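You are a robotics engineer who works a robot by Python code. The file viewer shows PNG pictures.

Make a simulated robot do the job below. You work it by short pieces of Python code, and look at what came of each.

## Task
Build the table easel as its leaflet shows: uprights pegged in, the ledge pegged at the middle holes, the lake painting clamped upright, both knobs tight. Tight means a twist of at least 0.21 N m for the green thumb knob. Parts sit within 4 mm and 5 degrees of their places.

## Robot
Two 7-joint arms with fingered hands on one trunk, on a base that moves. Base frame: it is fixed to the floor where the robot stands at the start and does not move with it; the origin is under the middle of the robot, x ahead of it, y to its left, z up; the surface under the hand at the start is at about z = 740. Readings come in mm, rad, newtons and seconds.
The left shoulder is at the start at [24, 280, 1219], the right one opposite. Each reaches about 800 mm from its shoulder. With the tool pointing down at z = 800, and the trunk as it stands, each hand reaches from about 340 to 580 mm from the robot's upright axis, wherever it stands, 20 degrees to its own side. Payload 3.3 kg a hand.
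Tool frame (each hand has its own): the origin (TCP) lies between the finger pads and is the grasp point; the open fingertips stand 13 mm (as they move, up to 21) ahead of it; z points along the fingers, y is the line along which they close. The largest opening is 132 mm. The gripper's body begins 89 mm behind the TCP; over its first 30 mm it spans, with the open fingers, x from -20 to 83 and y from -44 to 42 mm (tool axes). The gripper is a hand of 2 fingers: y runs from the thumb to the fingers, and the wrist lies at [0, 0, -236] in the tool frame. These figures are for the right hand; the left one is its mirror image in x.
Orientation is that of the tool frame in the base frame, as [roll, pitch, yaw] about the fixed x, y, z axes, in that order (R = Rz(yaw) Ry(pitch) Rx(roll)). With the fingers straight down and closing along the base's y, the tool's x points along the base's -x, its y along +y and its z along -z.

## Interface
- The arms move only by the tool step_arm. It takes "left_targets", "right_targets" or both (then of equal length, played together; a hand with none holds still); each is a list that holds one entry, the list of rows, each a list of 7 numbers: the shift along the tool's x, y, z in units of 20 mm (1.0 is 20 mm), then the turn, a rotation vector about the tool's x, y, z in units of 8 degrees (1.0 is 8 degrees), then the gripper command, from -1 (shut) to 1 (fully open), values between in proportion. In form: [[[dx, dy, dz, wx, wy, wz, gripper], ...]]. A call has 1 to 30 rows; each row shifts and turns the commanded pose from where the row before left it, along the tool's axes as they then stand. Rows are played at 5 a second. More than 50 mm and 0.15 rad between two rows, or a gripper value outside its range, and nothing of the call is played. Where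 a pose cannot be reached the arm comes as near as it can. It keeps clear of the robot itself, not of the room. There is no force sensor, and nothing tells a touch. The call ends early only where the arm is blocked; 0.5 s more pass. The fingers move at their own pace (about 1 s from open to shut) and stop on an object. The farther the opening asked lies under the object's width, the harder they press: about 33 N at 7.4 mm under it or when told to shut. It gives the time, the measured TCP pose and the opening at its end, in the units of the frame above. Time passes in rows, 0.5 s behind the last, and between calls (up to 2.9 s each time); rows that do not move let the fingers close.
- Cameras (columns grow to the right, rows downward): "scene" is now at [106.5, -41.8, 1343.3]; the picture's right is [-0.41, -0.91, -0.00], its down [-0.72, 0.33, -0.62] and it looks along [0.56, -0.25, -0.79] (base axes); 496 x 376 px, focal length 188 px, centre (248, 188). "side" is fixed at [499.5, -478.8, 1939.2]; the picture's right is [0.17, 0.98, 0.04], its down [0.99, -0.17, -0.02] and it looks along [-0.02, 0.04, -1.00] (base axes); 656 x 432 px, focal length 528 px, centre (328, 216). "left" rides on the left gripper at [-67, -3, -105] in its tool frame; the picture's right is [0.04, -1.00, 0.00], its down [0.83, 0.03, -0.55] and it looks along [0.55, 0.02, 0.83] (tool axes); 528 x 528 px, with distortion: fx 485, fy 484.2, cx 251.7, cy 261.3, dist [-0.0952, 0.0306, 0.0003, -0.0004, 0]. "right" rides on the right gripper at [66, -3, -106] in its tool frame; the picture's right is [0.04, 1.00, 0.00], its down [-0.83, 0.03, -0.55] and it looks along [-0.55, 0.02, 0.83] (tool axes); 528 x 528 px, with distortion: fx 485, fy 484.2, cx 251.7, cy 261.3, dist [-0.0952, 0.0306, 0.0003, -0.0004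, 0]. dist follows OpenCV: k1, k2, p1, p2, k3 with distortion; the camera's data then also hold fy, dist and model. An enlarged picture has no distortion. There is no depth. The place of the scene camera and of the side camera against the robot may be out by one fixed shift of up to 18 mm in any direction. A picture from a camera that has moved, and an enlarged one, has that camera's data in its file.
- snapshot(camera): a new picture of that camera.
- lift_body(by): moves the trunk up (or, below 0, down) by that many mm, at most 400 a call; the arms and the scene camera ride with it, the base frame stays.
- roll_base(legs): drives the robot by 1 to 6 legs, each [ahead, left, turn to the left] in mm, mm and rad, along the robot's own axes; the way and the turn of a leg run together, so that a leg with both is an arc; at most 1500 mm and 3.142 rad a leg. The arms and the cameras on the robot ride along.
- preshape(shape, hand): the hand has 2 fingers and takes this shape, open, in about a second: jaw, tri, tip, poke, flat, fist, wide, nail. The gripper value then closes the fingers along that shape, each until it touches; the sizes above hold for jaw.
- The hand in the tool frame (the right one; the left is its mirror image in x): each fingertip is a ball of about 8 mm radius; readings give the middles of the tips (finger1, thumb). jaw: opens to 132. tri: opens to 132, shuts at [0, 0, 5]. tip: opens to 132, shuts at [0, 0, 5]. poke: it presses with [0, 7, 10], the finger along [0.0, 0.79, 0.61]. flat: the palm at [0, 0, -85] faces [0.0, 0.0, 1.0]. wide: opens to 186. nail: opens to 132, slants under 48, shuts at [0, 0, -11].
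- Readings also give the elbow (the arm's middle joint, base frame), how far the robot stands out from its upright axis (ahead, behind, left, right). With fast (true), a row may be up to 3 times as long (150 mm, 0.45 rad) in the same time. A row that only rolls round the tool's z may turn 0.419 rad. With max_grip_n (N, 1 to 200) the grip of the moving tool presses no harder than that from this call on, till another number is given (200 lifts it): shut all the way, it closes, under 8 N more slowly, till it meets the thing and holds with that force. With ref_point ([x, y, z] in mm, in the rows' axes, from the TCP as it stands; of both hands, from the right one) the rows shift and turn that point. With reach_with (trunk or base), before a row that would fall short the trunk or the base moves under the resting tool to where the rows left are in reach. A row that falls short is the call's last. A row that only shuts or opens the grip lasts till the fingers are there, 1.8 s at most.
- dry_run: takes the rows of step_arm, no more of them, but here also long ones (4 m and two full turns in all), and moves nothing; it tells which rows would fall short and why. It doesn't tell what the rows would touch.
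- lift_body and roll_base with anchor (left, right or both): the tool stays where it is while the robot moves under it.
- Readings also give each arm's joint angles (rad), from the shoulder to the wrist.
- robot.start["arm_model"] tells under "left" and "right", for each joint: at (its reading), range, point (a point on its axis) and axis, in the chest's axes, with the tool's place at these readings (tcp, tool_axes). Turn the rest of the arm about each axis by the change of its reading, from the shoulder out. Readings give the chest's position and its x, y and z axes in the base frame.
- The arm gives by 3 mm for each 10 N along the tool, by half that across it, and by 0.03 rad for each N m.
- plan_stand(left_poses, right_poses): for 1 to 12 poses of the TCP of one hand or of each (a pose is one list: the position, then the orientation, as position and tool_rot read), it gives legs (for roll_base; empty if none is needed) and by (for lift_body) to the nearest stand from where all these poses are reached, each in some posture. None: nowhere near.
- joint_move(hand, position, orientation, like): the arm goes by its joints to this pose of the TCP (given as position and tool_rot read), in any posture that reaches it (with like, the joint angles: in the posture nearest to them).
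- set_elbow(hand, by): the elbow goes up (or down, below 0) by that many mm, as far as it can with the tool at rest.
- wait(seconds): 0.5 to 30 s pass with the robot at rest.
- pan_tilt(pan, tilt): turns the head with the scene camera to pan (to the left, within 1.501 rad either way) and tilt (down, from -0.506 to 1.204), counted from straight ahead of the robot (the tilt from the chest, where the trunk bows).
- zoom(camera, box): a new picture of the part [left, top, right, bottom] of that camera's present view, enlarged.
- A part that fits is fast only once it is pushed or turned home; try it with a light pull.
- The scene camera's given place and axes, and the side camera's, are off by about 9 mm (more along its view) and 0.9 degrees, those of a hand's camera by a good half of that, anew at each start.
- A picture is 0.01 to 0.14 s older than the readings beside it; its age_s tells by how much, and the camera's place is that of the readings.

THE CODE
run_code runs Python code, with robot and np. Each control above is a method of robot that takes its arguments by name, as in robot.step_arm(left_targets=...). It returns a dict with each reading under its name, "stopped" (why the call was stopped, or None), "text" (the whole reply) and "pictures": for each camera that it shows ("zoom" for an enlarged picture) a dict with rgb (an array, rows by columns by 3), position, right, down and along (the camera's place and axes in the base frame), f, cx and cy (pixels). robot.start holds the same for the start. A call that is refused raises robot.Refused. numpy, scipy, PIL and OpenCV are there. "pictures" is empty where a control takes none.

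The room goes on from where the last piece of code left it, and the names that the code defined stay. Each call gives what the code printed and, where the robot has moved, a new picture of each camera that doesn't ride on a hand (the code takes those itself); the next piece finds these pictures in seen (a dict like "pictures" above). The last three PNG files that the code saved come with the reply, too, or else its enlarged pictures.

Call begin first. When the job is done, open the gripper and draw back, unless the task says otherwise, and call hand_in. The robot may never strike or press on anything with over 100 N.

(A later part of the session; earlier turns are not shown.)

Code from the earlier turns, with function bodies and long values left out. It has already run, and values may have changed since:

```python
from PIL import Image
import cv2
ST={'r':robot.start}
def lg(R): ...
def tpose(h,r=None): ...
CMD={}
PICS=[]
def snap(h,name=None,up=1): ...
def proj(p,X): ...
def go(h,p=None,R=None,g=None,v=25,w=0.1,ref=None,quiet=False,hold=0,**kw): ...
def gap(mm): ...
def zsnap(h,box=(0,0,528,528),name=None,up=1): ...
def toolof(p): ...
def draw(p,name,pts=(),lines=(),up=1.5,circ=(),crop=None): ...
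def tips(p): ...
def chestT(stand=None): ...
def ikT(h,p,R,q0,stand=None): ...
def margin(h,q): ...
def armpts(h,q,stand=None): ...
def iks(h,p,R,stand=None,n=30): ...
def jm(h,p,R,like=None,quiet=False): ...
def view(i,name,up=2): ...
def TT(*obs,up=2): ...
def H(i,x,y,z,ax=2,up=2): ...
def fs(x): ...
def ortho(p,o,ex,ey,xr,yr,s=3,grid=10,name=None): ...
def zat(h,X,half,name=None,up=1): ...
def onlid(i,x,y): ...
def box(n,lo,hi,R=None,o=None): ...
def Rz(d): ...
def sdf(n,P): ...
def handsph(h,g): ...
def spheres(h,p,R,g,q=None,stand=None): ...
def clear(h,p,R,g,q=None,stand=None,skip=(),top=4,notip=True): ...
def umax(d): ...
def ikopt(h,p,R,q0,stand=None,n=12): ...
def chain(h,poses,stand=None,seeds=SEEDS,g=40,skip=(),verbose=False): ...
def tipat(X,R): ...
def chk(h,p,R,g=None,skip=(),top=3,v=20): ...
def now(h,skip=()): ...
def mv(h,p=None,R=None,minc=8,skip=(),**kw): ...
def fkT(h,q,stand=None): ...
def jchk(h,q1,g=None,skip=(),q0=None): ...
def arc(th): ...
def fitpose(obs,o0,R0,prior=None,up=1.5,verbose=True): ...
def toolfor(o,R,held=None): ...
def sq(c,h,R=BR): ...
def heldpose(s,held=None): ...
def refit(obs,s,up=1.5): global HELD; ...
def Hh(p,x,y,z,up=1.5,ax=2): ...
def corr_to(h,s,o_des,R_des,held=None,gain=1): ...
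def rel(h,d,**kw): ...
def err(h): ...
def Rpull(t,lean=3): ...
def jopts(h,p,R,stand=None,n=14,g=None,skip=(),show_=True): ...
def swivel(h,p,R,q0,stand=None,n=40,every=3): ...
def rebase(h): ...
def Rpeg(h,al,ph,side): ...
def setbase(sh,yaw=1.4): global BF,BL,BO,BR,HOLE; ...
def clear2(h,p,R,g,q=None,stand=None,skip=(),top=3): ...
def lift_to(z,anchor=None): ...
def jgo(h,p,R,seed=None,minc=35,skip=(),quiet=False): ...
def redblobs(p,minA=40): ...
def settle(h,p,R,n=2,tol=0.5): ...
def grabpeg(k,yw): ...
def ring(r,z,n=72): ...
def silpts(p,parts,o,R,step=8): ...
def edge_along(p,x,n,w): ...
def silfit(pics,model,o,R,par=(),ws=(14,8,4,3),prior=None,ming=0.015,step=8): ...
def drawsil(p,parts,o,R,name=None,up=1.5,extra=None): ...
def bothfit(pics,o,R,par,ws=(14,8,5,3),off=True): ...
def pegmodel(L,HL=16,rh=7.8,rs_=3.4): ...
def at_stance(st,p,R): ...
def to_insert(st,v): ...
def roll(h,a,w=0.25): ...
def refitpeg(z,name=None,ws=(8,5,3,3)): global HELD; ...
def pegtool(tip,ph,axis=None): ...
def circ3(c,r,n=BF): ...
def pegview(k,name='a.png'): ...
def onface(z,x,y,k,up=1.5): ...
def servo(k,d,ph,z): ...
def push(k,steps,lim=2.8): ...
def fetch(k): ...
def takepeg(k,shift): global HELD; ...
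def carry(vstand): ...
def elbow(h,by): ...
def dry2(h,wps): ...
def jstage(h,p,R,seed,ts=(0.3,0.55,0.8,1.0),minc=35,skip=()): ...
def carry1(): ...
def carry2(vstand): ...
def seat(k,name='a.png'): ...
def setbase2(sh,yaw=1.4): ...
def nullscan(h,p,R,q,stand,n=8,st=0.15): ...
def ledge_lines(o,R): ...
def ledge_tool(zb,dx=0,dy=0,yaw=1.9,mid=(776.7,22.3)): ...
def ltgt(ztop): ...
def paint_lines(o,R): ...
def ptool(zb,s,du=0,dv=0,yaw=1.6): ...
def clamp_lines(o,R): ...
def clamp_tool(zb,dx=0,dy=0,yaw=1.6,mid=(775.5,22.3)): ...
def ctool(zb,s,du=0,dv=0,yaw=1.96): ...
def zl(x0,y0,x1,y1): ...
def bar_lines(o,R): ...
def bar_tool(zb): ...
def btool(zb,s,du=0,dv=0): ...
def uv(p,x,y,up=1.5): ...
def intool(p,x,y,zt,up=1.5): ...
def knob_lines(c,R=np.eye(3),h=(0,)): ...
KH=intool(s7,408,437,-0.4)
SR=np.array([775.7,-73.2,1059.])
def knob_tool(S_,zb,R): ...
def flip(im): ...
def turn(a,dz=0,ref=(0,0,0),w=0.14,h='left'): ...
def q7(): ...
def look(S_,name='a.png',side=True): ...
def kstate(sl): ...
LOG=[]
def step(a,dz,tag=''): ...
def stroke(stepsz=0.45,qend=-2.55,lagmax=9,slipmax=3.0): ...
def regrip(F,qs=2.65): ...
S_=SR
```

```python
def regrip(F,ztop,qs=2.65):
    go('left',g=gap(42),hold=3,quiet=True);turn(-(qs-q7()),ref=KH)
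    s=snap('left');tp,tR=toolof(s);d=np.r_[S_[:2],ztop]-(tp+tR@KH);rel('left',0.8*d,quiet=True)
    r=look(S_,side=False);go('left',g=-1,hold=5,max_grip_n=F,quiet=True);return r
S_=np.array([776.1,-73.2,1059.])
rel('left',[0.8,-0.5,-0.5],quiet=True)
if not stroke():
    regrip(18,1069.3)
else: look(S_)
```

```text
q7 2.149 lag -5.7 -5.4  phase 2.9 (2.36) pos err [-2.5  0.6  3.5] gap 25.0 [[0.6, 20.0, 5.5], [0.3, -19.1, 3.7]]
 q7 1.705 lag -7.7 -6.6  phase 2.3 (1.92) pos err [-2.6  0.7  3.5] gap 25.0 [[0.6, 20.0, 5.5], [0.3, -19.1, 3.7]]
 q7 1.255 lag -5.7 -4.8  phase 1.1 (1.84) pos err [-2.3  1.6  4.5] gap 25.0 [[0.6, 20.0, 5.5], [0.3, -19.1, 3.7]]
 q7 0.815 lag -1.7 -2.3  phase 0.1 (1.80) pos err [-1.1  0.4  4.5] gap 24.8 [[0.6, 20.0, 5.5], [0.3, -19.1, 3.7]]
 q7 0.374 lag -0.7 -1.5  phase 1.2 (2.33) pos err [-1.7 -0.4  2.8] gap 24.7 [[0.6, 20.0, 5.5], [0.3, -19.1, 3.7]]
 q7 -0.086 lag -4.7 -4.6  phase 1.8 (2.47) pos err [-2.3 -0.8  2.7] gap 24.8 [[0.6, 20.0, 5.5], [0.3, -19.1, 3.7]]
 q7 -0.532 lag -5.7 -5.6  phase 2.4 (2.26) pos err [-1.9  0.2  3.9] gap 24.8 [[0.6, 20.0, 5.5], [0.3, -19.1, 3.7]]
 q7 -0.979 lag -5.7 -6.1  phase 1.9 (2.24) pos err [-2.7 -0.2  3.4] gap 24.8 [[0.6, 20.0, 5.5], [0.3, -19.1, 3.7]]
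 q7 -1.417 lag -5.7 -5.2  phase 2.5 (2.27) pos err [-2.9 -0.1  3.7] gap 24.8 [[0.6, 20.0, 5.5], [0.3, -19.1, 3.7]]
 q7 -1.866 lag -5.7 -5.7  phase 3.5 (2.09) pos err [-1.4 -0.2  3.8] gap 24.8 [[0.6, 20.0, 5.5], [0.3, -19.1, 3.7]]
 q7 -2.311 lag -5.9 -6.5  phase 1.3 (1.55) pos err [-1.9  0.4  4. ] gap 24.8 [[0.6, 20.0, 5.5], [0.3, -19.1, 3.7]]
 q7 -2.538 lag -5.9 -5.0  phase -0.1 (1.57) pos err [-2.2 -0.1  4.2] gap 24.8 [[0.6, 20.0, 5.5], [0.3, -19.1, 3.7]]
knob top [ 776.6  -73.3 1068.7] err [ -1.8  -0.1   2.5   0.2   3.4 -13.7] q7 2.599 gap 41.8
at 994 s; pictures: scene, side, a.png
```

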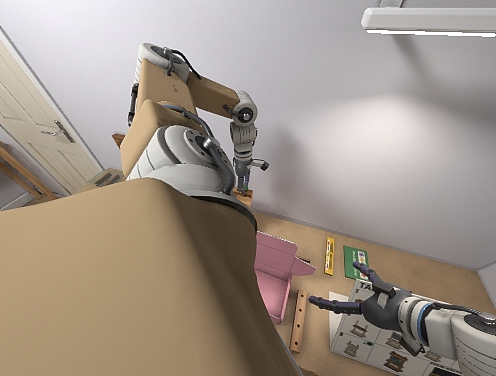

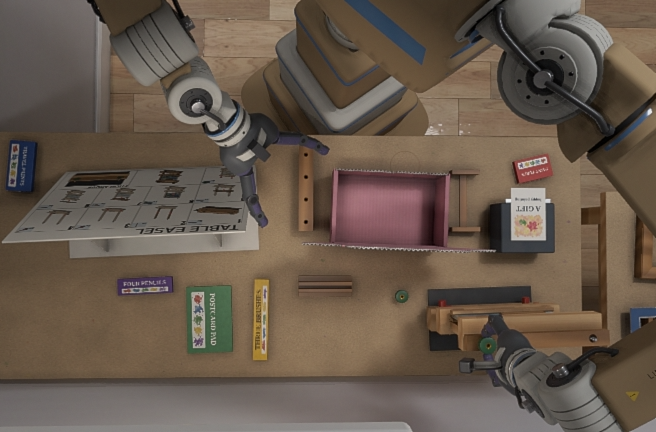

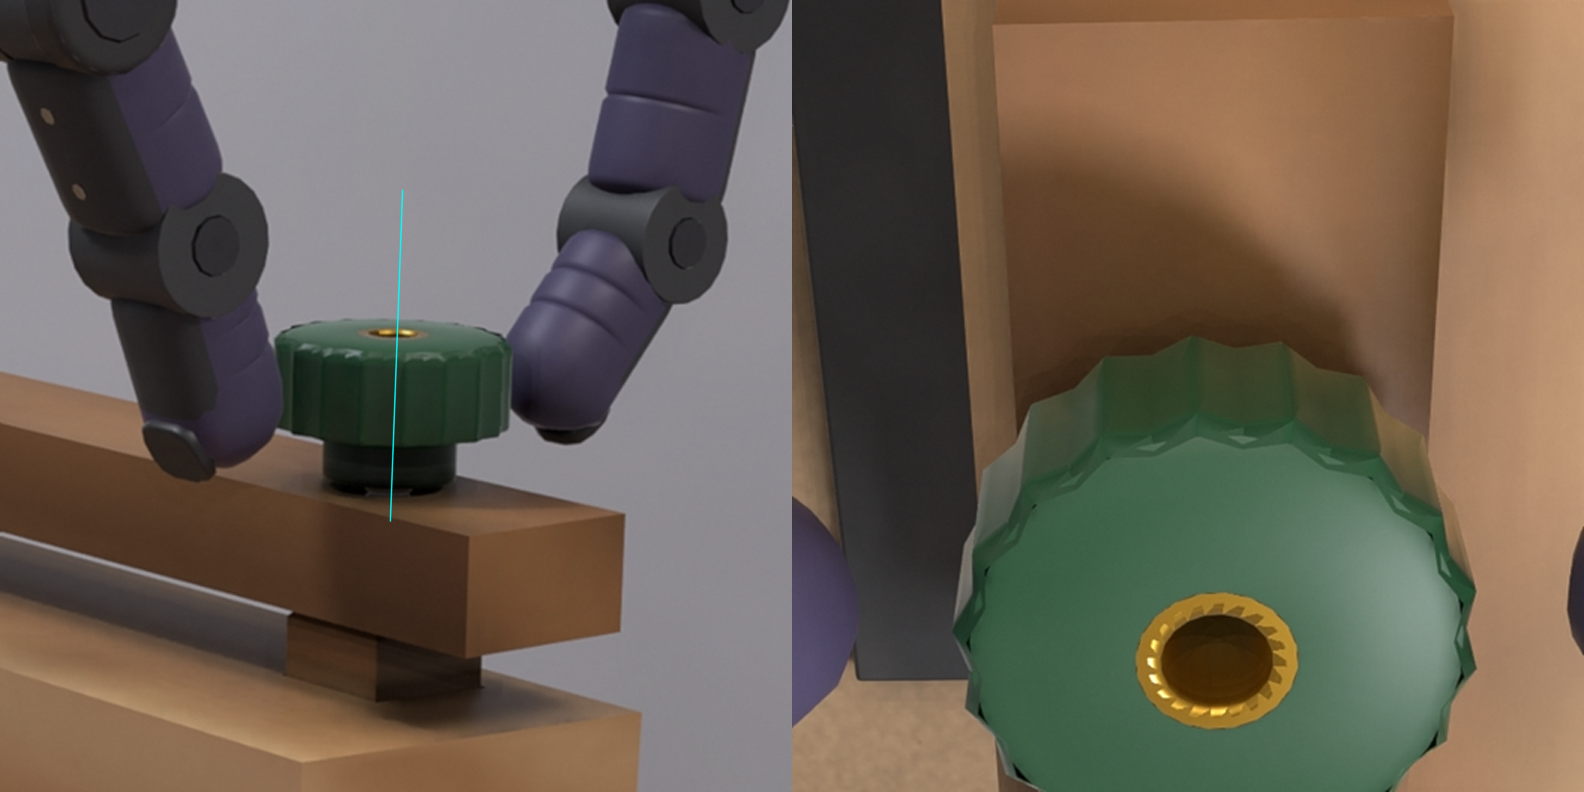

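```python
def stroke(stepsz=0.3,qend=-2.55,lagmax=7,slipmax=3.5):
    L=[];P=[]
    while q7()>qend+0.1:
        a=min(stepsz,q7()-qend);sl,lag,ph=step(a,0.16*a)
        if len(L)>=2:
            d=(ph-np.median(P[-4:])+10)%20-10;dl=lag-np.median(L[-5:])
            if dl>lagmax or abs(d)>slipmax: print('resistance: lag',dl,'slip',d);return True
        L.append(lag);P.append(ph)
    return False
r=stroke()
look(S_,side=False);
```

```text
q7 2.316 lag -5.7 -6.3  phase -0.4 (1.47) pos err [-4.3  0.2  2.9] gap 25.5 [[0.0, 20.5, 4.6], [0.4, -20.3, 4.1]]
 q7 2.009 lag -8.7 -7.0  phase -0.5 (1.37) pos err [-1.5  0.1  3.5] gap 25.5 [[0.0, 20.5, 4.6], [0.4, -20.3, 4.1]]
 q7 1.710 lag -10.7 -10.3  phase -0.5 (1.18) pos err [-1.6  0.2  3.6] gap 25.5 [[0.0, 20.5, 4.6], [0.4, -20.3, 4.1]]
 q7 1.417 lag -7.7 -8.1  phase -0.8 (1.69) pos err [-3.2  1.6  3.2] gap 25.5 [[0.0, 20.5, 4.6], [0.4, -20.3, 4.1]]
 q7 1.117 lag -9.7 -11.0  phase -0.8 (2.03) pos err [-3.4  1.4  3.5] gap 25.6 [[0.0, 20.5, 4.6], [0.4, -20.3, 4.1]]
 q7 0.822 lag -5.7 -6.5  phase -0.8 (2.45) pos err [-1.6 -0.5  4.3] gap 25.6 [[0.0, 20.5, 4.6], [0.4, -20.3, 4.1]]
 q7 0.525 lag -5.7 -7.4  phase -0.5 (2.95) pos err [-2.6 -0.1  3.1] gap 25.6 [[0.0, 20.5, 4.6], [0.4, -20.3, 4.1]]
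 q7 0.229 lag -7.7 -8.0  phase -0.6 (3.28) pos err [-2.  -0.4  4.6] gap 25.6 [[0.0, 20.5, 4.6], [0.4, -20.3, 4.1]]
 q7 -0.066 lag -7.7 -7.8  phase -0.6 (3.64) pos err [-2.6 -1.   3.9] gap 25.6 [[0.0, 20.5, 4.6], [0.4, -20.3, 4.1]]
 q7 -0.380 lag -7.7 -8.0  phase -0.2 (3.35) pos err [-1.1 -1.4  4.4] gap 25.6 [[0.0, 20.5, 4.6], [0.4, -20.3, 4.1]]
 q7 -0.674 lag -8.7 -7.9  phase -0.4 (3.00) pos err [-2.4 -1.   3.2] gap 25.6 [[0.0, 20.5, 4.6], [0.4, -20.3, 4.1]]
 q7 -0.976 lag -10.7 -10.6  phase 2.4 (4.33) pos err [-2.1 -1.1  3.3] gap 24.3 [[0.0, 20.5, 4.6], [-0.3, -18.8, 4.3]]
 q7 -1.267 lag -10.7 -10.8  phase 2.5 (4.93) pos err [-2.6 -1.4  4.8] gap 24.3 [[0.0, 20.5, 4.6], [-0.3, -18.8, 4.3]]
 q7 -1.553 lag -5.7 -5.4  phase 2.8 (5.33) pos err [-2.8 -1.   4.8] gap 24.3 [[0.0, 20.5, 4.6], [-0.3, -18.8, 4.3]]
 q7 -1.848 lag -10.7 -10.3  phase 2.7 (5.19) pos err [-3.4 -0.2  3.8] gap 24.3 [[0.0, 20.5, 4.6], [-0.3, -18.8, 4.3]]
 q7 -2.147 lag -10.9 -10.3  phase 2.7 (5.07) pos err [-3.2 -0.4  3.8] gap 24.3 [[0.0, 20.5, 4.6], [-0.3, -18.8, 4.3]]
 q7 -2.433 lag -8.9 -9.8  phase 2.5 (4.56) pos err [-3.5 -0.2  4.1] gap 24.3 [[0.0, 20.5, 4.6], [-0.3, -18.8, 4.3]]
 q7 -2.552 lag -10.9 -11.3  phase 2.1 (4.26) pos err [-3.2 -0.1  4. ] gap 24.3 [[0.0, 20.5, 4.6], [-0.3, -18.8, 4.3]]
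knob top [ 776.3  -73.4 1068.7] err [ -3.2  -0.1   4.    0.3   2.  -10.9] q7 -2.552 gap 24.3
at 1012 s; pictures: scene, side, a.png
```

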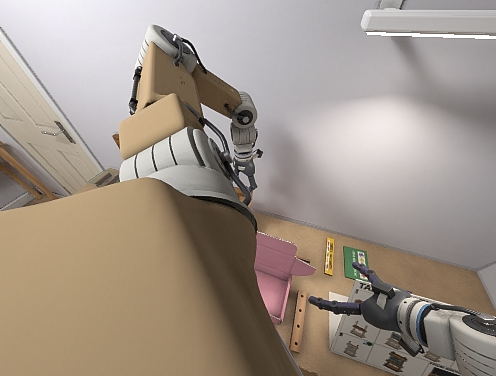

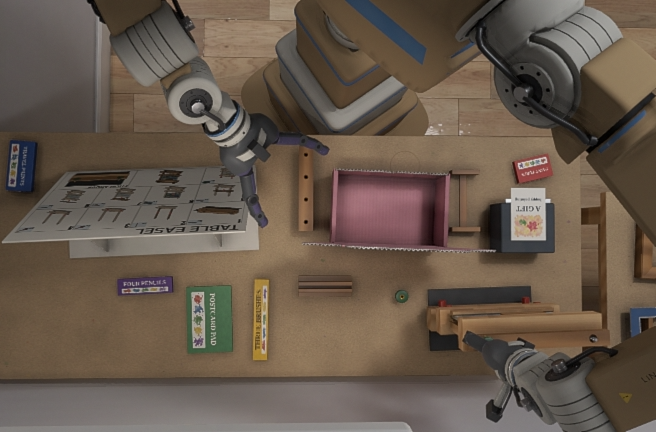

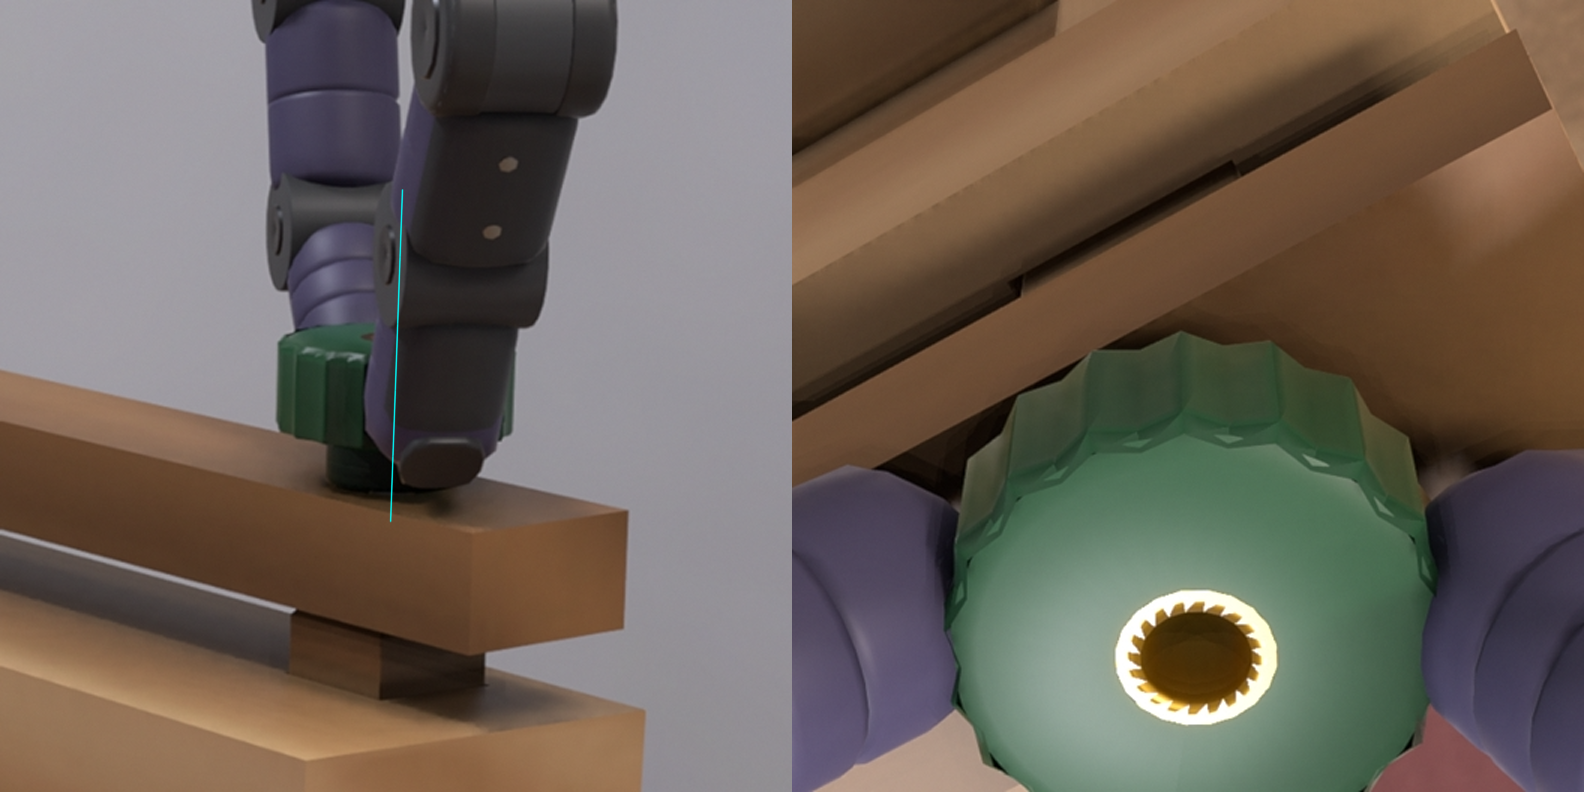

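```python
regrip(18,1068.6);print(ST['r']['left_joint angles'])
r=stroke(stepsz=0.2)
look(S_,'b.png',side=False);
```

```text
knob top [ 775.9  -73.1 1068.9] err [ -4.   -0.    4.8   1.6  -3.7 -13.7] q7 2.588 gap 42.5
[0.806, 1.789, -1.325, 1.78, -1.044, 0.04, 2.59]
 q7 2.393 lag -12.7 -12.3  phase -1.1 (2.76) pos err [-4.3 -0.2  4.4] gap 25.8 [[-0.8, 18.9, 4.7], [0.1, -20.2, 4.3]]
 q7 2.192 lag -14.7 -13.8  phase -1.0 (2.66) pos err [-3.4  0.1  4.7] gap 25.8 [[-0.8, 18.9, 4.7], [0.1, -20.2, 4.3]]
 q7 1.995 lag -7.7 -7.4  phase -1.6 (1.98) pos err [-2.8 -0.3  4.6] gap 25.8 [[-0.8, 18.9, 4.7], [0.1, -20.2, 4.3]]
 q7 1.796 lag -11.7 -12.3  phase -1.2 (2.05) pos err [-2.8 -0.5  4.7] gap 25.8 [[-0.8, 18.9, 4.7], [0.1, -20.2, 4.3]]
 q7 1.595 lag -9.7 -10.2  phase -1.7 (2.26) pos err [-2.1 -0.7  4.1] gap 25.8 [[-0.8, 18.9, 4.7], [0.1, -20.2, 4.3]]
 q7 1.396 lag -12.7 -13.3  phase -1.9 (2.07) pos err [-3.  -0.7  4.6] gap 25.8 [[-0.8, 18.9, 4.7], [0.1, -20.2, 4.3]]
 q7 1.199 lag -7.7 -8.3  phase -2.2 (1.95) pos err [-2.3 -0.9  5.1] gap 25.7 [[-0.8, 18.9, 4.7], [0.1, -20.2, 4.3]]
 q7 1.002 lag -10.7 -12.6  phase -2.1 (2.08) pos err [-2.1 -0.2  4.4] gap 25.7 [[-0.8, 18.9, 4.7], [0.1, -20.2, 4.3]]
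 q7 0.806 lag -15.7 -15.4  phase -1.9 (2.52) pos err [-2.1  0.1  4.5] gap 25.7 [[-0.8, 18.9, 4.7], [0.1, -20.2, 4.3]]
 q7 0.604 lag -11.7 -13.4  phase -1.7 (2.71) pos err [-1.2 -1.1  4.5] gap 25.7 [[-0.8, 18.9, 4.7], [0.1, -20.2, 4.3]]
 q7 0.408 lag -7.7 -9.0  phase -1.5 (3.69) pos err [-0.9 -1.5  4.8] gap 25.5 [[-0.8, 18.9, 4.7], [0.1, -20.2, 4.3]]
 q7 0.215 lag -10.7 -10.5  phase -1.4 (3.03) pos err [-1.7 -1.5  4.7] gap 25.5 [[-0.8, 18.9, 4.7], [0.1, -20.2, 4.3]]
 q7 0.002 lag -9.7 -9.6  phase -0.5 (2.49) pos err [-1.9 -1.1  4.7] gap 25.7 [[-0.8, 18.9, 4.7], [0.1, -20.2, 4.3]]
 q7 -0.195 lag -12.7 -11.6  phase -0.1 (2.75) pos err [-1.6 -1.3  4.7] gap 25.7 [[-0.8, 18.9, 4.7], [0.1, -20.2, 4.3]]
 q7 -0.394 lag -11.7 -11.4  phase 0.6 (3.39) pos err [-1.5 -1.2  5.1] gap 25.7 [[-0.8, 18.9, 4.7], [0.1, -20.2, 4.3]]
 q7 -0.586 lag -10.7 -11.2  phase 1.0 (3.82) pos err [-2.5 -1.8  5.3] gap 25.6 [[-0.8, 18.9, 4.7], [0.1, -20.2, 4.3]]
 q7 -0.784 lag -8.7 -8.6  phase 2.0 (3.91) pos err [-1.3 -0.8  5. ] gap 25.6 [[-0.8, 18.9, 4.7], [0.1, -20.2, 4.3]]
 q7 -0.979 lag -8.7 -9.1  phase 2.7 (4.23) pos err [-1.7 -0.7  5.1] gap 25.6 [[-0.8, 18.9, 4.7], [0.1, -20.2, 4.3]]
 q7 -1.175 lag -8.7 -9.0  phase -8.6 (0.10) pos err [-1.7 -0.7  5.3] gap 25.2 [[0.0, 19.2, 5.8], [0.1, -20.2, 4.3]]
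resistance: lag 2.1092133674220506 slip 9.861894007718604
knob top [ 777.5  -74.3 1069.1] err [-1.7 -0.7  5.3  1.3  2.1 -8.7] q7 -1.175 gap 25.2
at 1042 s; pictures: scene, side, a.png, b.png
```

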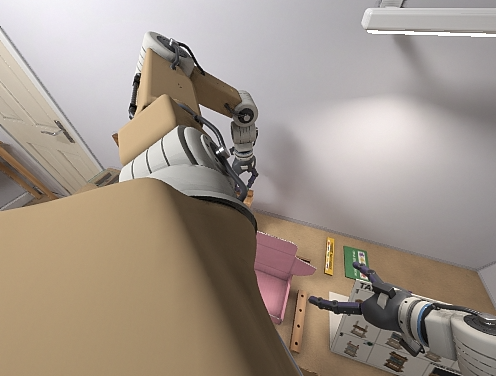

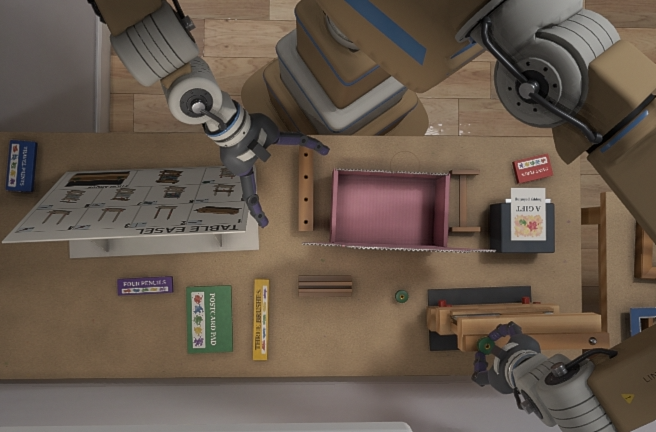

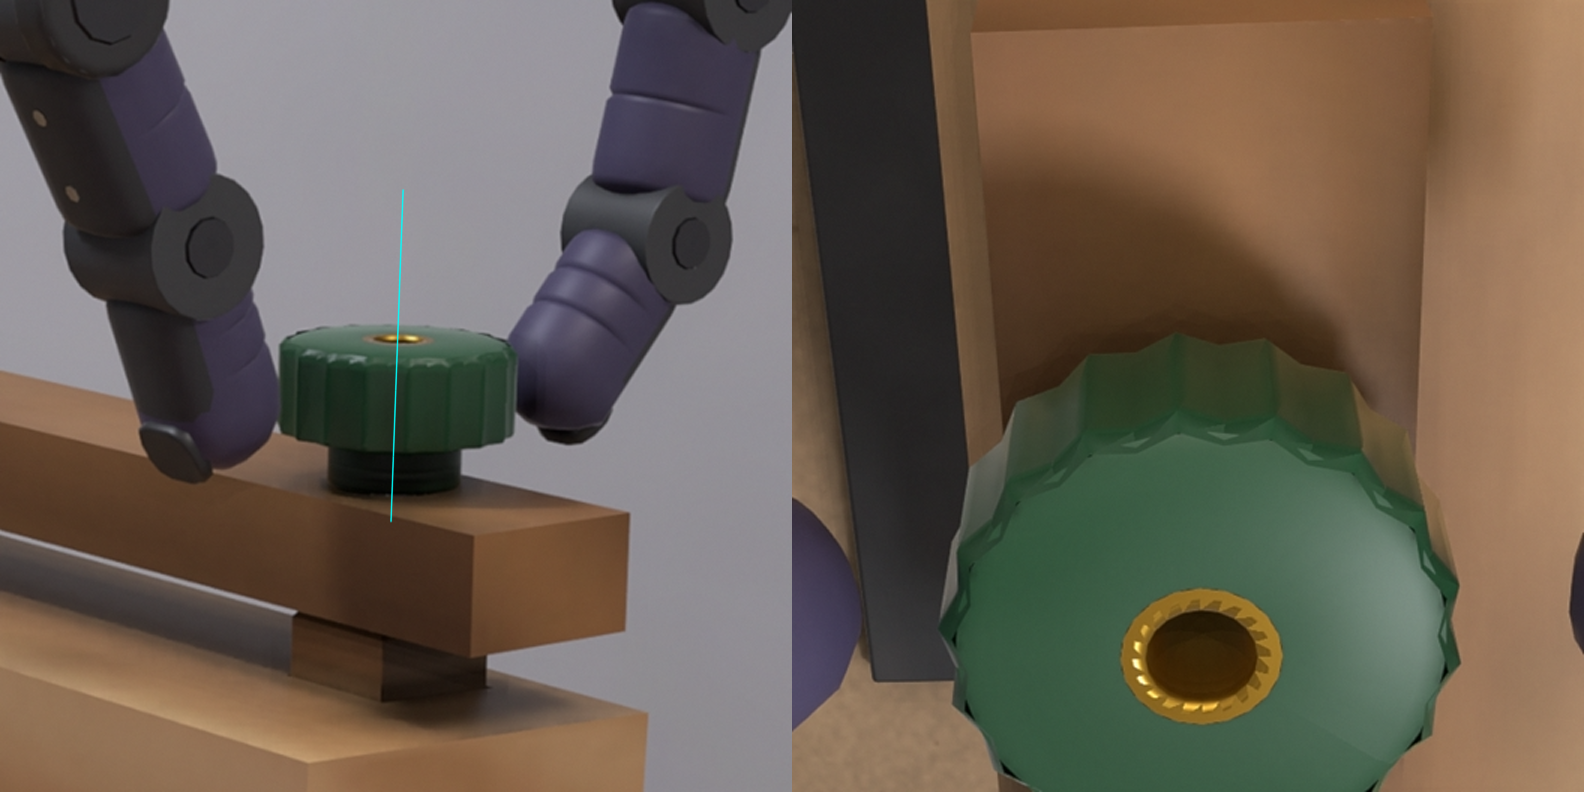

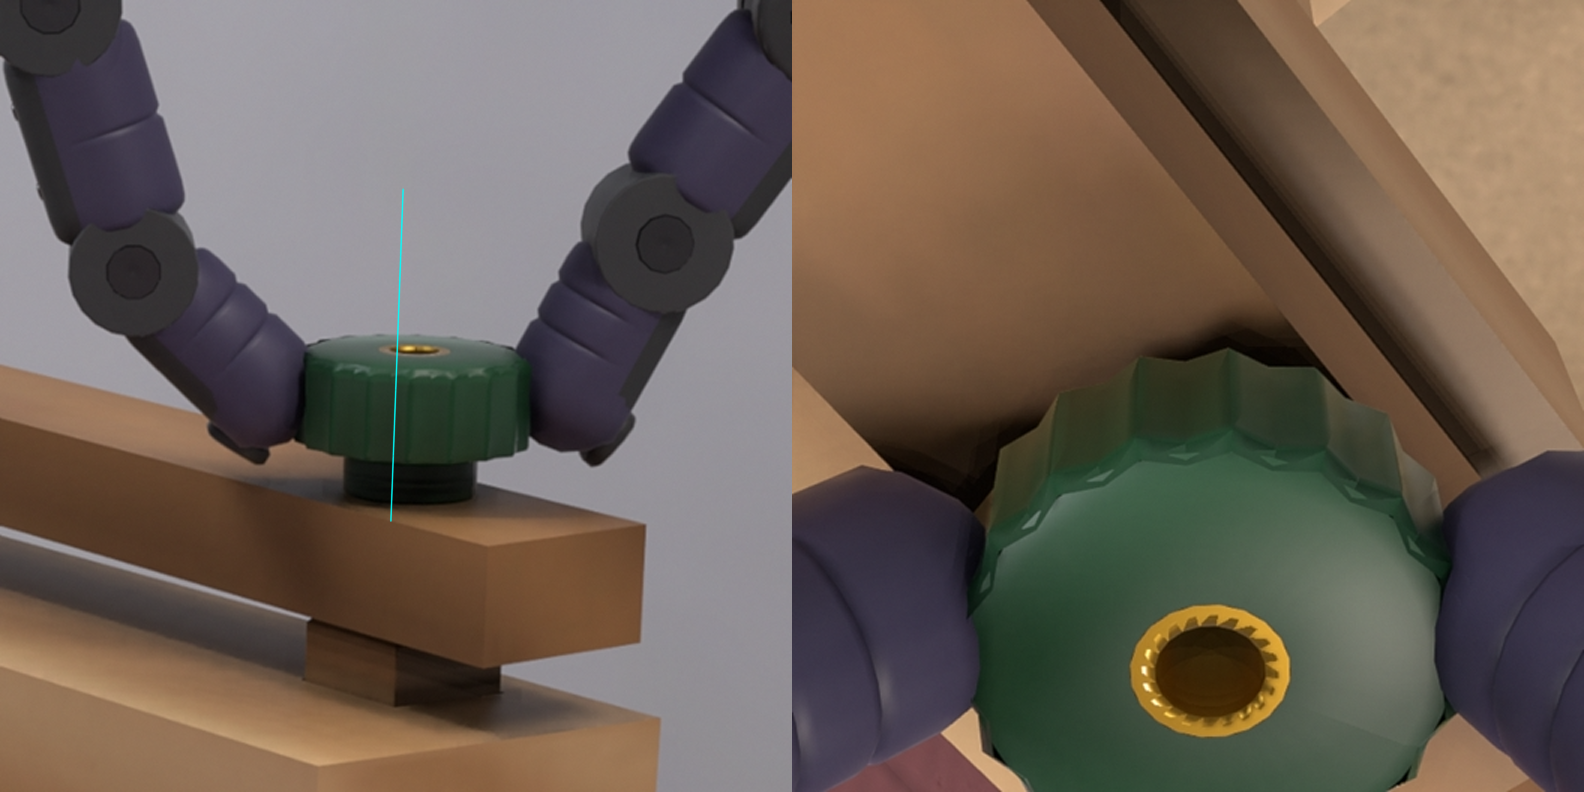

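```python
def ring_c(sl):
    im=sl['rgb'].astype(int);m=((im[...,0]>im[...,2]+60)&(im[...,0]>im[...,1]+5)&(im[...,1]>im[...,2]+25))|(im.min(2)>200)|((im[...,0]>im[...,1]+8)&(im[...,2]<25))
    c=proj(sl,toolof(sl)[0]+toolof(sl)[1]@KH)[0];yy,xx=np.mgrid[:m.shape[0],:m.shape[1]];g=(im[...,1]>im[...,0]+4)
    m=(~g)&((xx-c[0])**2+(yy-c[1])**2<100**2);m=cv2.morphologyEx(m.astype(np.uint8),cv2.MORPH_OPEN,np.ones((5,5),np.uint8))
    n,lab,st,ce=cv2.connectedComponentsWithStats(m);i=1+st[1:,4].argmax();cn=cv2.findContours((lab==i).astype(np.uint8),cv2.RETR_EXTERNAL,cv2.CHAIN_APPROX_NONE)[0][0]
    return np.array(cv2.fitEllipse(cv2.convexHull(cn))[0])
go('left',g=gap(42),hold=3,quiet=True);print('released',np.round(err('left'),1))
s=snap('left');tp,tR=toolof(s);rel('left',0.8*(np.r_[S_[:2],1070.5]-(tp+tR@KH)),quiet=True)
go('left',g=-1,hold=6,max_grip_n=8,quiet=True)
def zlog(t):
    sl=zsnap('left',(170,110,350,290));c=ring_c(sl);tp,tR=toolof(sl);print(t,'cmd z %.1f  read z %.1f %.1f'%(CMD['left'][0][2],tpose('left')[0][2],tp[2]),'ring px',np.round(c,1),'gap',ST['r']['left_finger_gap']);return sl
z0=CMD['left'][0][2];sl=zlog('start')
for k in range(4):
    rel('left',[0,0,-2],v=2,quiet=True);sl=zlog(k)
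    if z0-2*(k+1)<0: break
rel('left',[0,0,4],quiet=True);zlog('eased')
go('left',g=gap(42),hold=3,quiet=True);zlog('open')
look(S_,side=False);
```

```text
released [ -1.1  -0.9   5.5   1.5   0.7 -12.7]
start cmd z 1064.2  read z 1068.7 1068.5 ring px [273.9 435. ] gap 26.4
0 cmd z 1062.2  read z 1068.5 1068.5 ring px [273.1 440.2] gap 26.7
1 cmd z 1060.2  read z 1067.4 1067.5 ring px [272.9 444.7] gap 26.7
2 cmd z 1058.2  read z 1067.2 1067.3 ring px [271.7 448.9] gap 27.1
3 cmd z 1056.2  read z 1065.9 1065.6 ring px [269.8 454.8] gap 27.7
eased cmd z 1060.2  read z 1068.7 1067.8 ring px [269.9 450.2] gap 27.7
open cmd z 1060.2  read z 1065.8 1065.8 ring px [275.6 458.9] gap 42.8
knob top [ 775.6  -72.9 1066.2] err [ -1.8  -1.6   5.6   0.5   2.7 -11.7] q7 -1.18 gap 42.8
at 1051 s; pictures: scene, side, a.png
```

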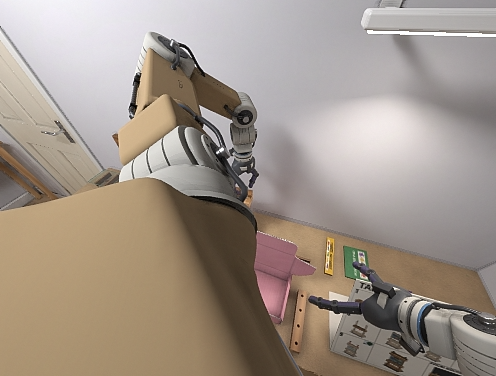

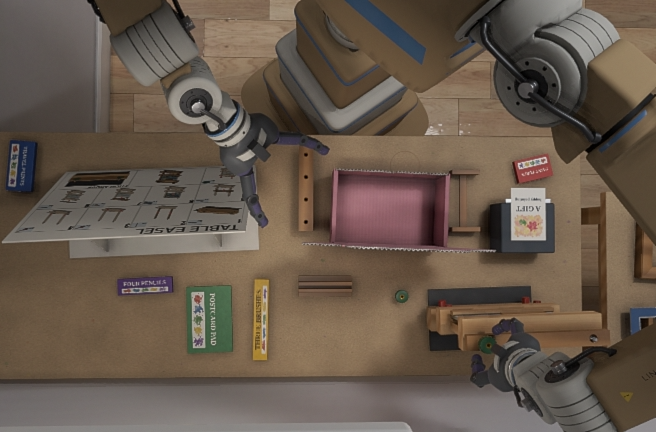

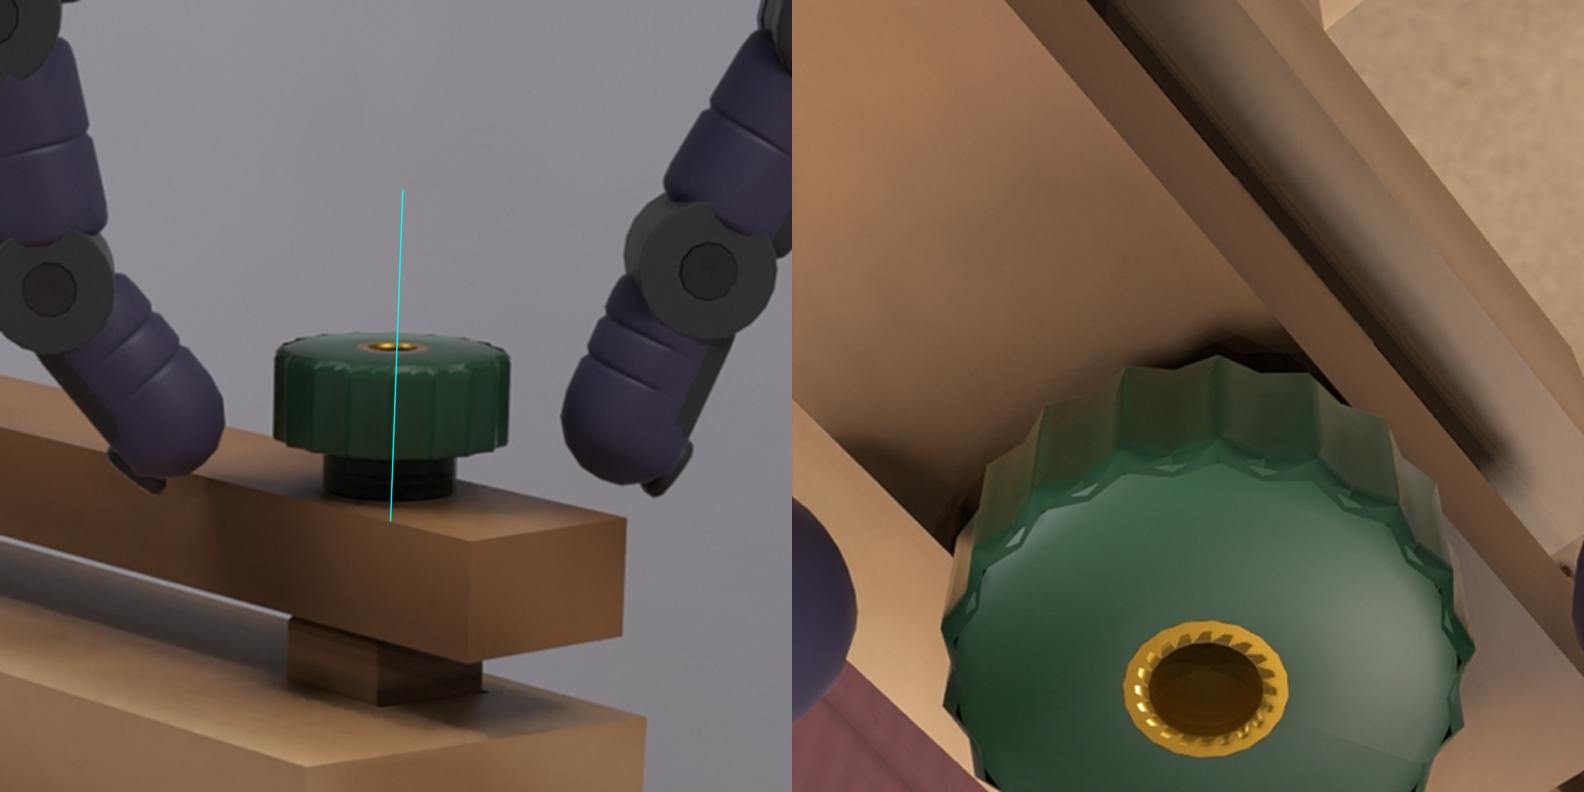

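```python
def kstate(sl):
    im=sl['rgb'].astype(float);c=ring_c(sl);kc=intool(sl,c[0],c[1],KH[2],up=1)
    tp,tR=toolof(sl);th=np.radians(np.arange(-45,45,0.5));out=0
    L=im.sum(2)/3;g=(im[...,1]-0.5*(im[...,0]+im[...,2]))/(im.sum(2)+20)
    for r_ in (13.9,14.2,14.5):
        P=np.stack([kc[0]-r_*np.cos(th),kc[1]+r_*np.sin(th),np.full_like(th,KH[2]+12.0)],1)
        q=proj(sl,tp+P@tR.T).astype(np.float32);v=cv2.remap(g.astype(np.float32),q[None,:,0],q[None,:,1],cv2.INTER_LINEAR)[0]
        v=v-np.polyval(np.polyfit(th,v,3),th);out=out+np.sum(v*np.hanning(len(th))*np.exp(1j*18*th))
    return np.degrees(np.angle(out))/18,abs(out)
print([np.round(kstate(PICS[l[4]]),1).tolist() for l in LOG[-10:]])
rel('left',[0,0,2],quiet=True)
regrip(24,1068.6,qs=2.2)
ids=[]
for k in range(8):
    sl,lag,ph=step(0.1,0.01,k);ids.append(sl['id'])
Image.fromarray(np.concatenate([np.concatenate([PICS[i]['rgb'][200:528,80:480] for i in ids[j:j+4]],1) for j in (0,4)])).save('b.png')
```

```text
[[1.9, 3.4], [1.9, 3.2], [2.3, 3.7], [2.7, 3.4], [3.3, 3.5], [3.5, 3.0], [4.1, 3.3], [5.0, 3.0], [5.6, 3.5], [-6.2, 3.6]]
knob top [ 776.7  -74.3 1068.4] err [ -3.8  -2.2   4.5   2.3   2.9 -17.7] q7 2.162 gap 42.8
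0 q7 2.077 lag -6.7 -6.0  phase 7.5 (3.94) pos err [-3.5 -2.1  3.7] gap 25.5 [[-0.2, 19.2, 5.7], [0.4, -20.1, 3.5]]
1 q7 1.974 lag -7.7 -8.6  phase -7.4 (3.84) pos err [-3.1 -2.5  4.2] gap 24.7 [[-0.2, 19.2, 5.7], [0.3, -18.6, 4.1]]
2 q7 1.873 lag -9.7 -9.4  phase -4.0 (3.63) pos err [-2.8 -2.7  4.4] gap 24.9 [[-0.1, 19.2, 4.1], [0.3, -18.6, 4.1]]
3 q7 1.777 lag -8.7 -8.9  phase -3.2 (3.14) pos err [-4.5 -2.3  5.5] gap 24.9 [[-0.1, 19.2, 4.1], [0.3, -18.6, 4.1]]
4 q7 1.681 lag -2.7 -2.5  phase -1.6 (3.41) pos err [-2.2 -1.4  4.6] gap 24.9 [[-0.1, 19.2, 4.1], [0.3, -18.6, 4.1]]
5 q7 1.581 lag -4.7 -5.1  phase -0.7 (3.60) pos err [-1.8 -1.   5. ] gap 24.9 [[-0.1, 19.2, 4.1], [0.3, -18.6, 4.1]]
6 q7 1.480 lag -5.7 -6.5  phase -0.4 (3.52) pos err [-3.3 -2.3  4.5] gap 24.9 [[-0.1, 19.2, 4.1], [0.3, -18.6, 4.1]]
7 q7 1.384 lag -1.7 -1.8  phase -0.0 (3.10) pos err [-3.6 -2.2  4.8] gap 24.9 [[-0.1, 19.2, 4.1], [0.3, -18.6, 4.1]]
at 1066 s; pictures: scene, side, a.png, b.png
```

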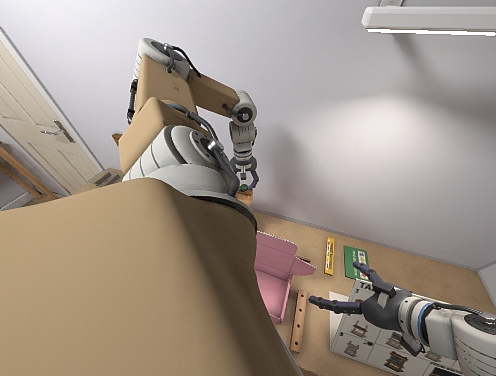

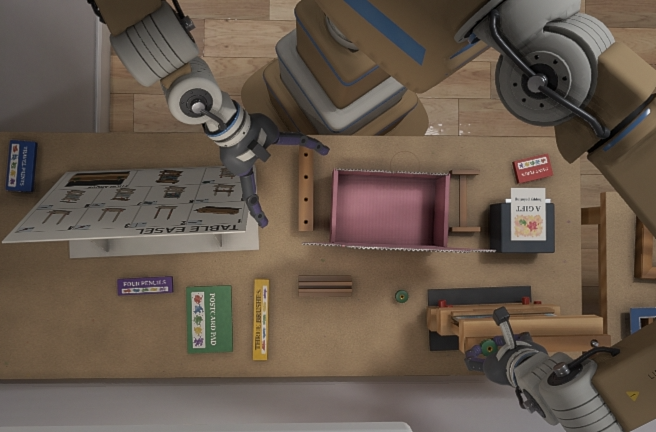

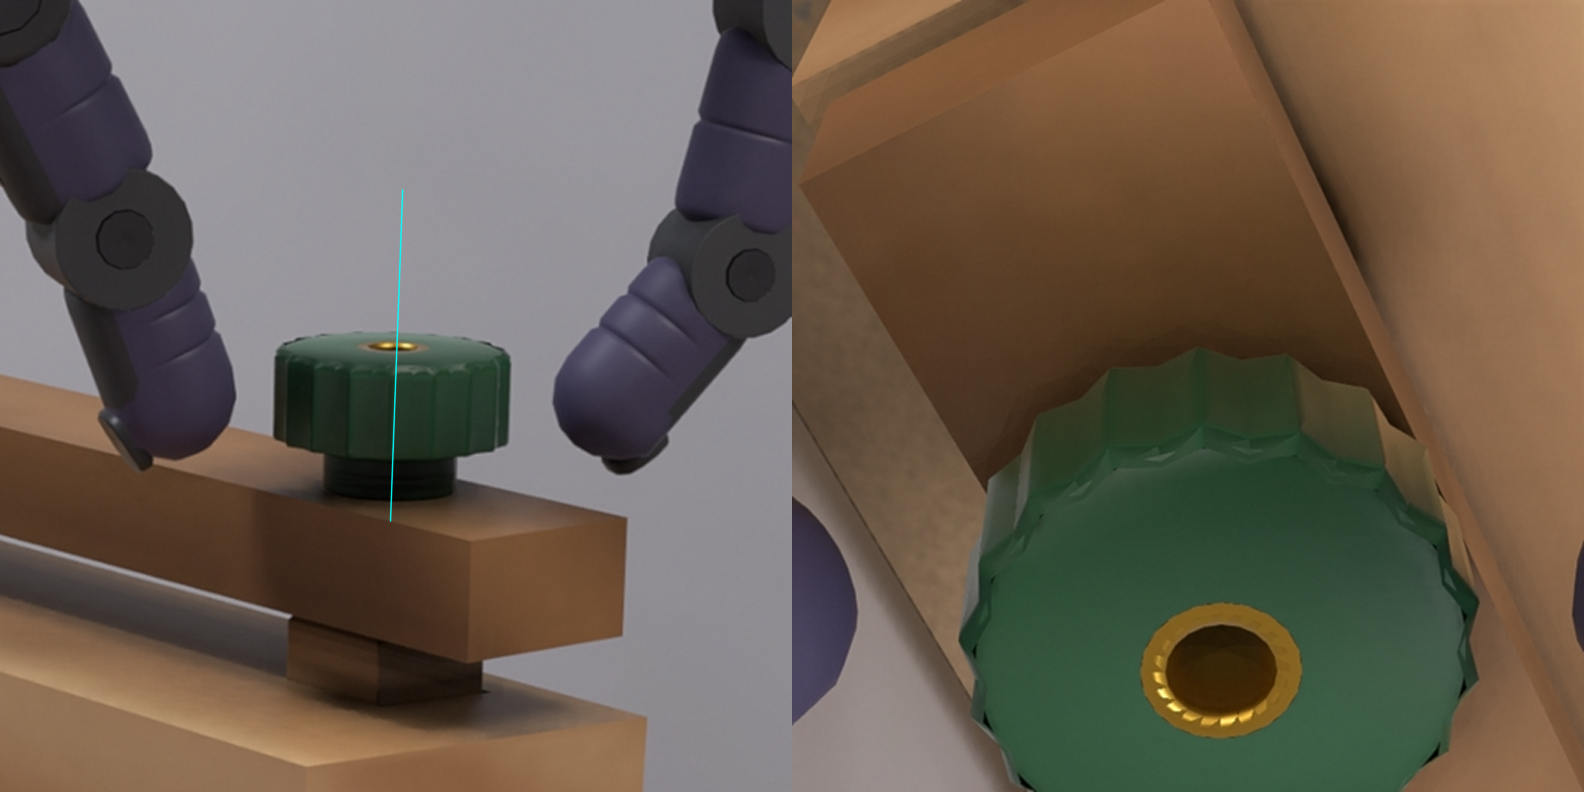

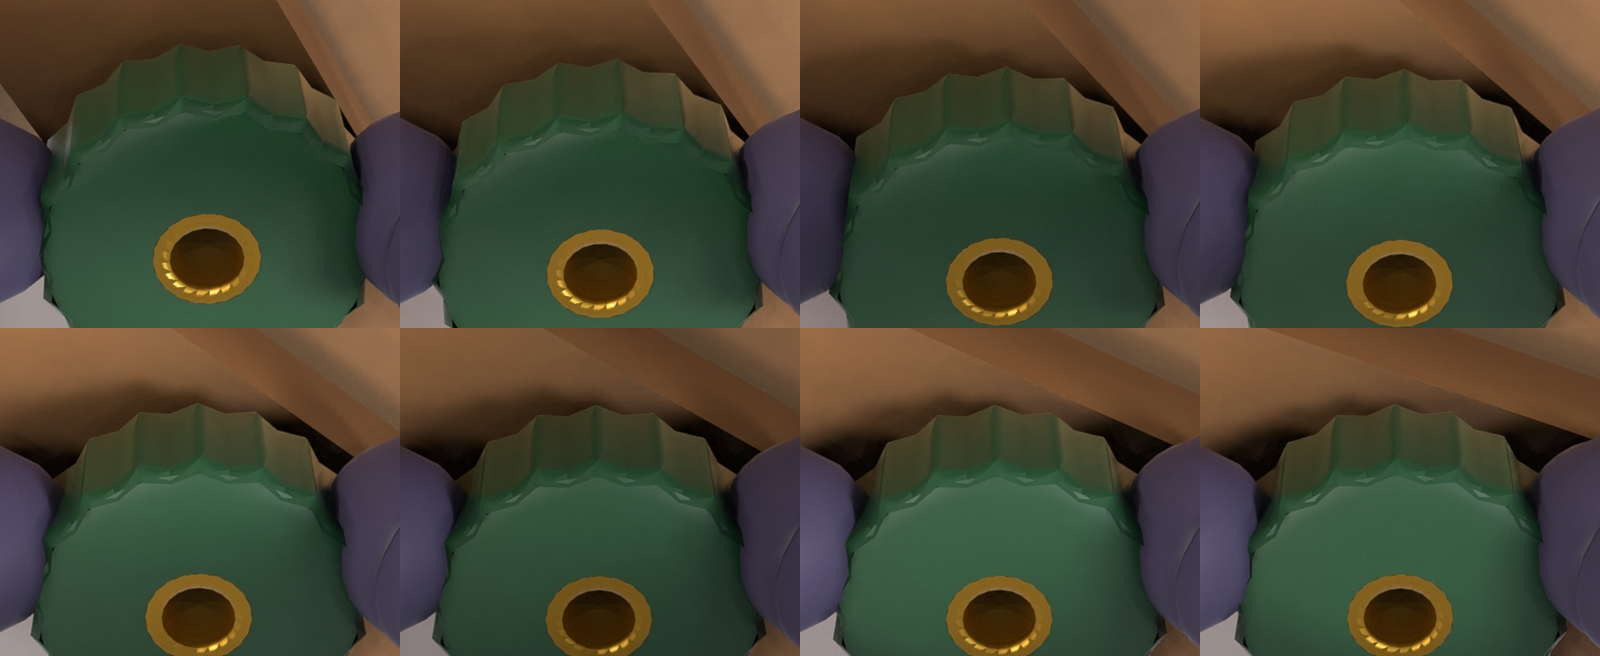

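```python
tp,tR=toolof(snap('left'))
sl,lag,ph=step(0.1,0.01,'last')
A=zat('side',tp+tR@[-15,0,-125],42)
go('left',g=gap(42),hold=3,quiet=True);print('released',np.round(err('left'),1),q7())
B=zat('side',tp+tR@[-15,0,-125],42)
Image.fromarray(np.concatenate([A['rgb'],B['rgb']],1)).save('b.png')
look(S_,side=False);
s3=zat('side',[770,22,900],85,'c.png',1.5)
```

```text
last q7 1.279 lag -14.7 -14.2  phase -4.7 (0.27) pos err [-5.5 -2.3  5.8] gap 22.8 [[0.2, 14.6, 3.2], [0.9, -16.9, 3.6]]
released [ -4.5  -2.3   5.8  -3.4  -2.4 -14.7] 1.278
knob top [ 775.8  -74.2 1068.9] err [ -4.5  -2.3   5.8  -3.4  -2.4 -14.7] q7 1.278 gap 42.1
at 1069 s; pictures: scene, side, b.png, a.png, c.png
```

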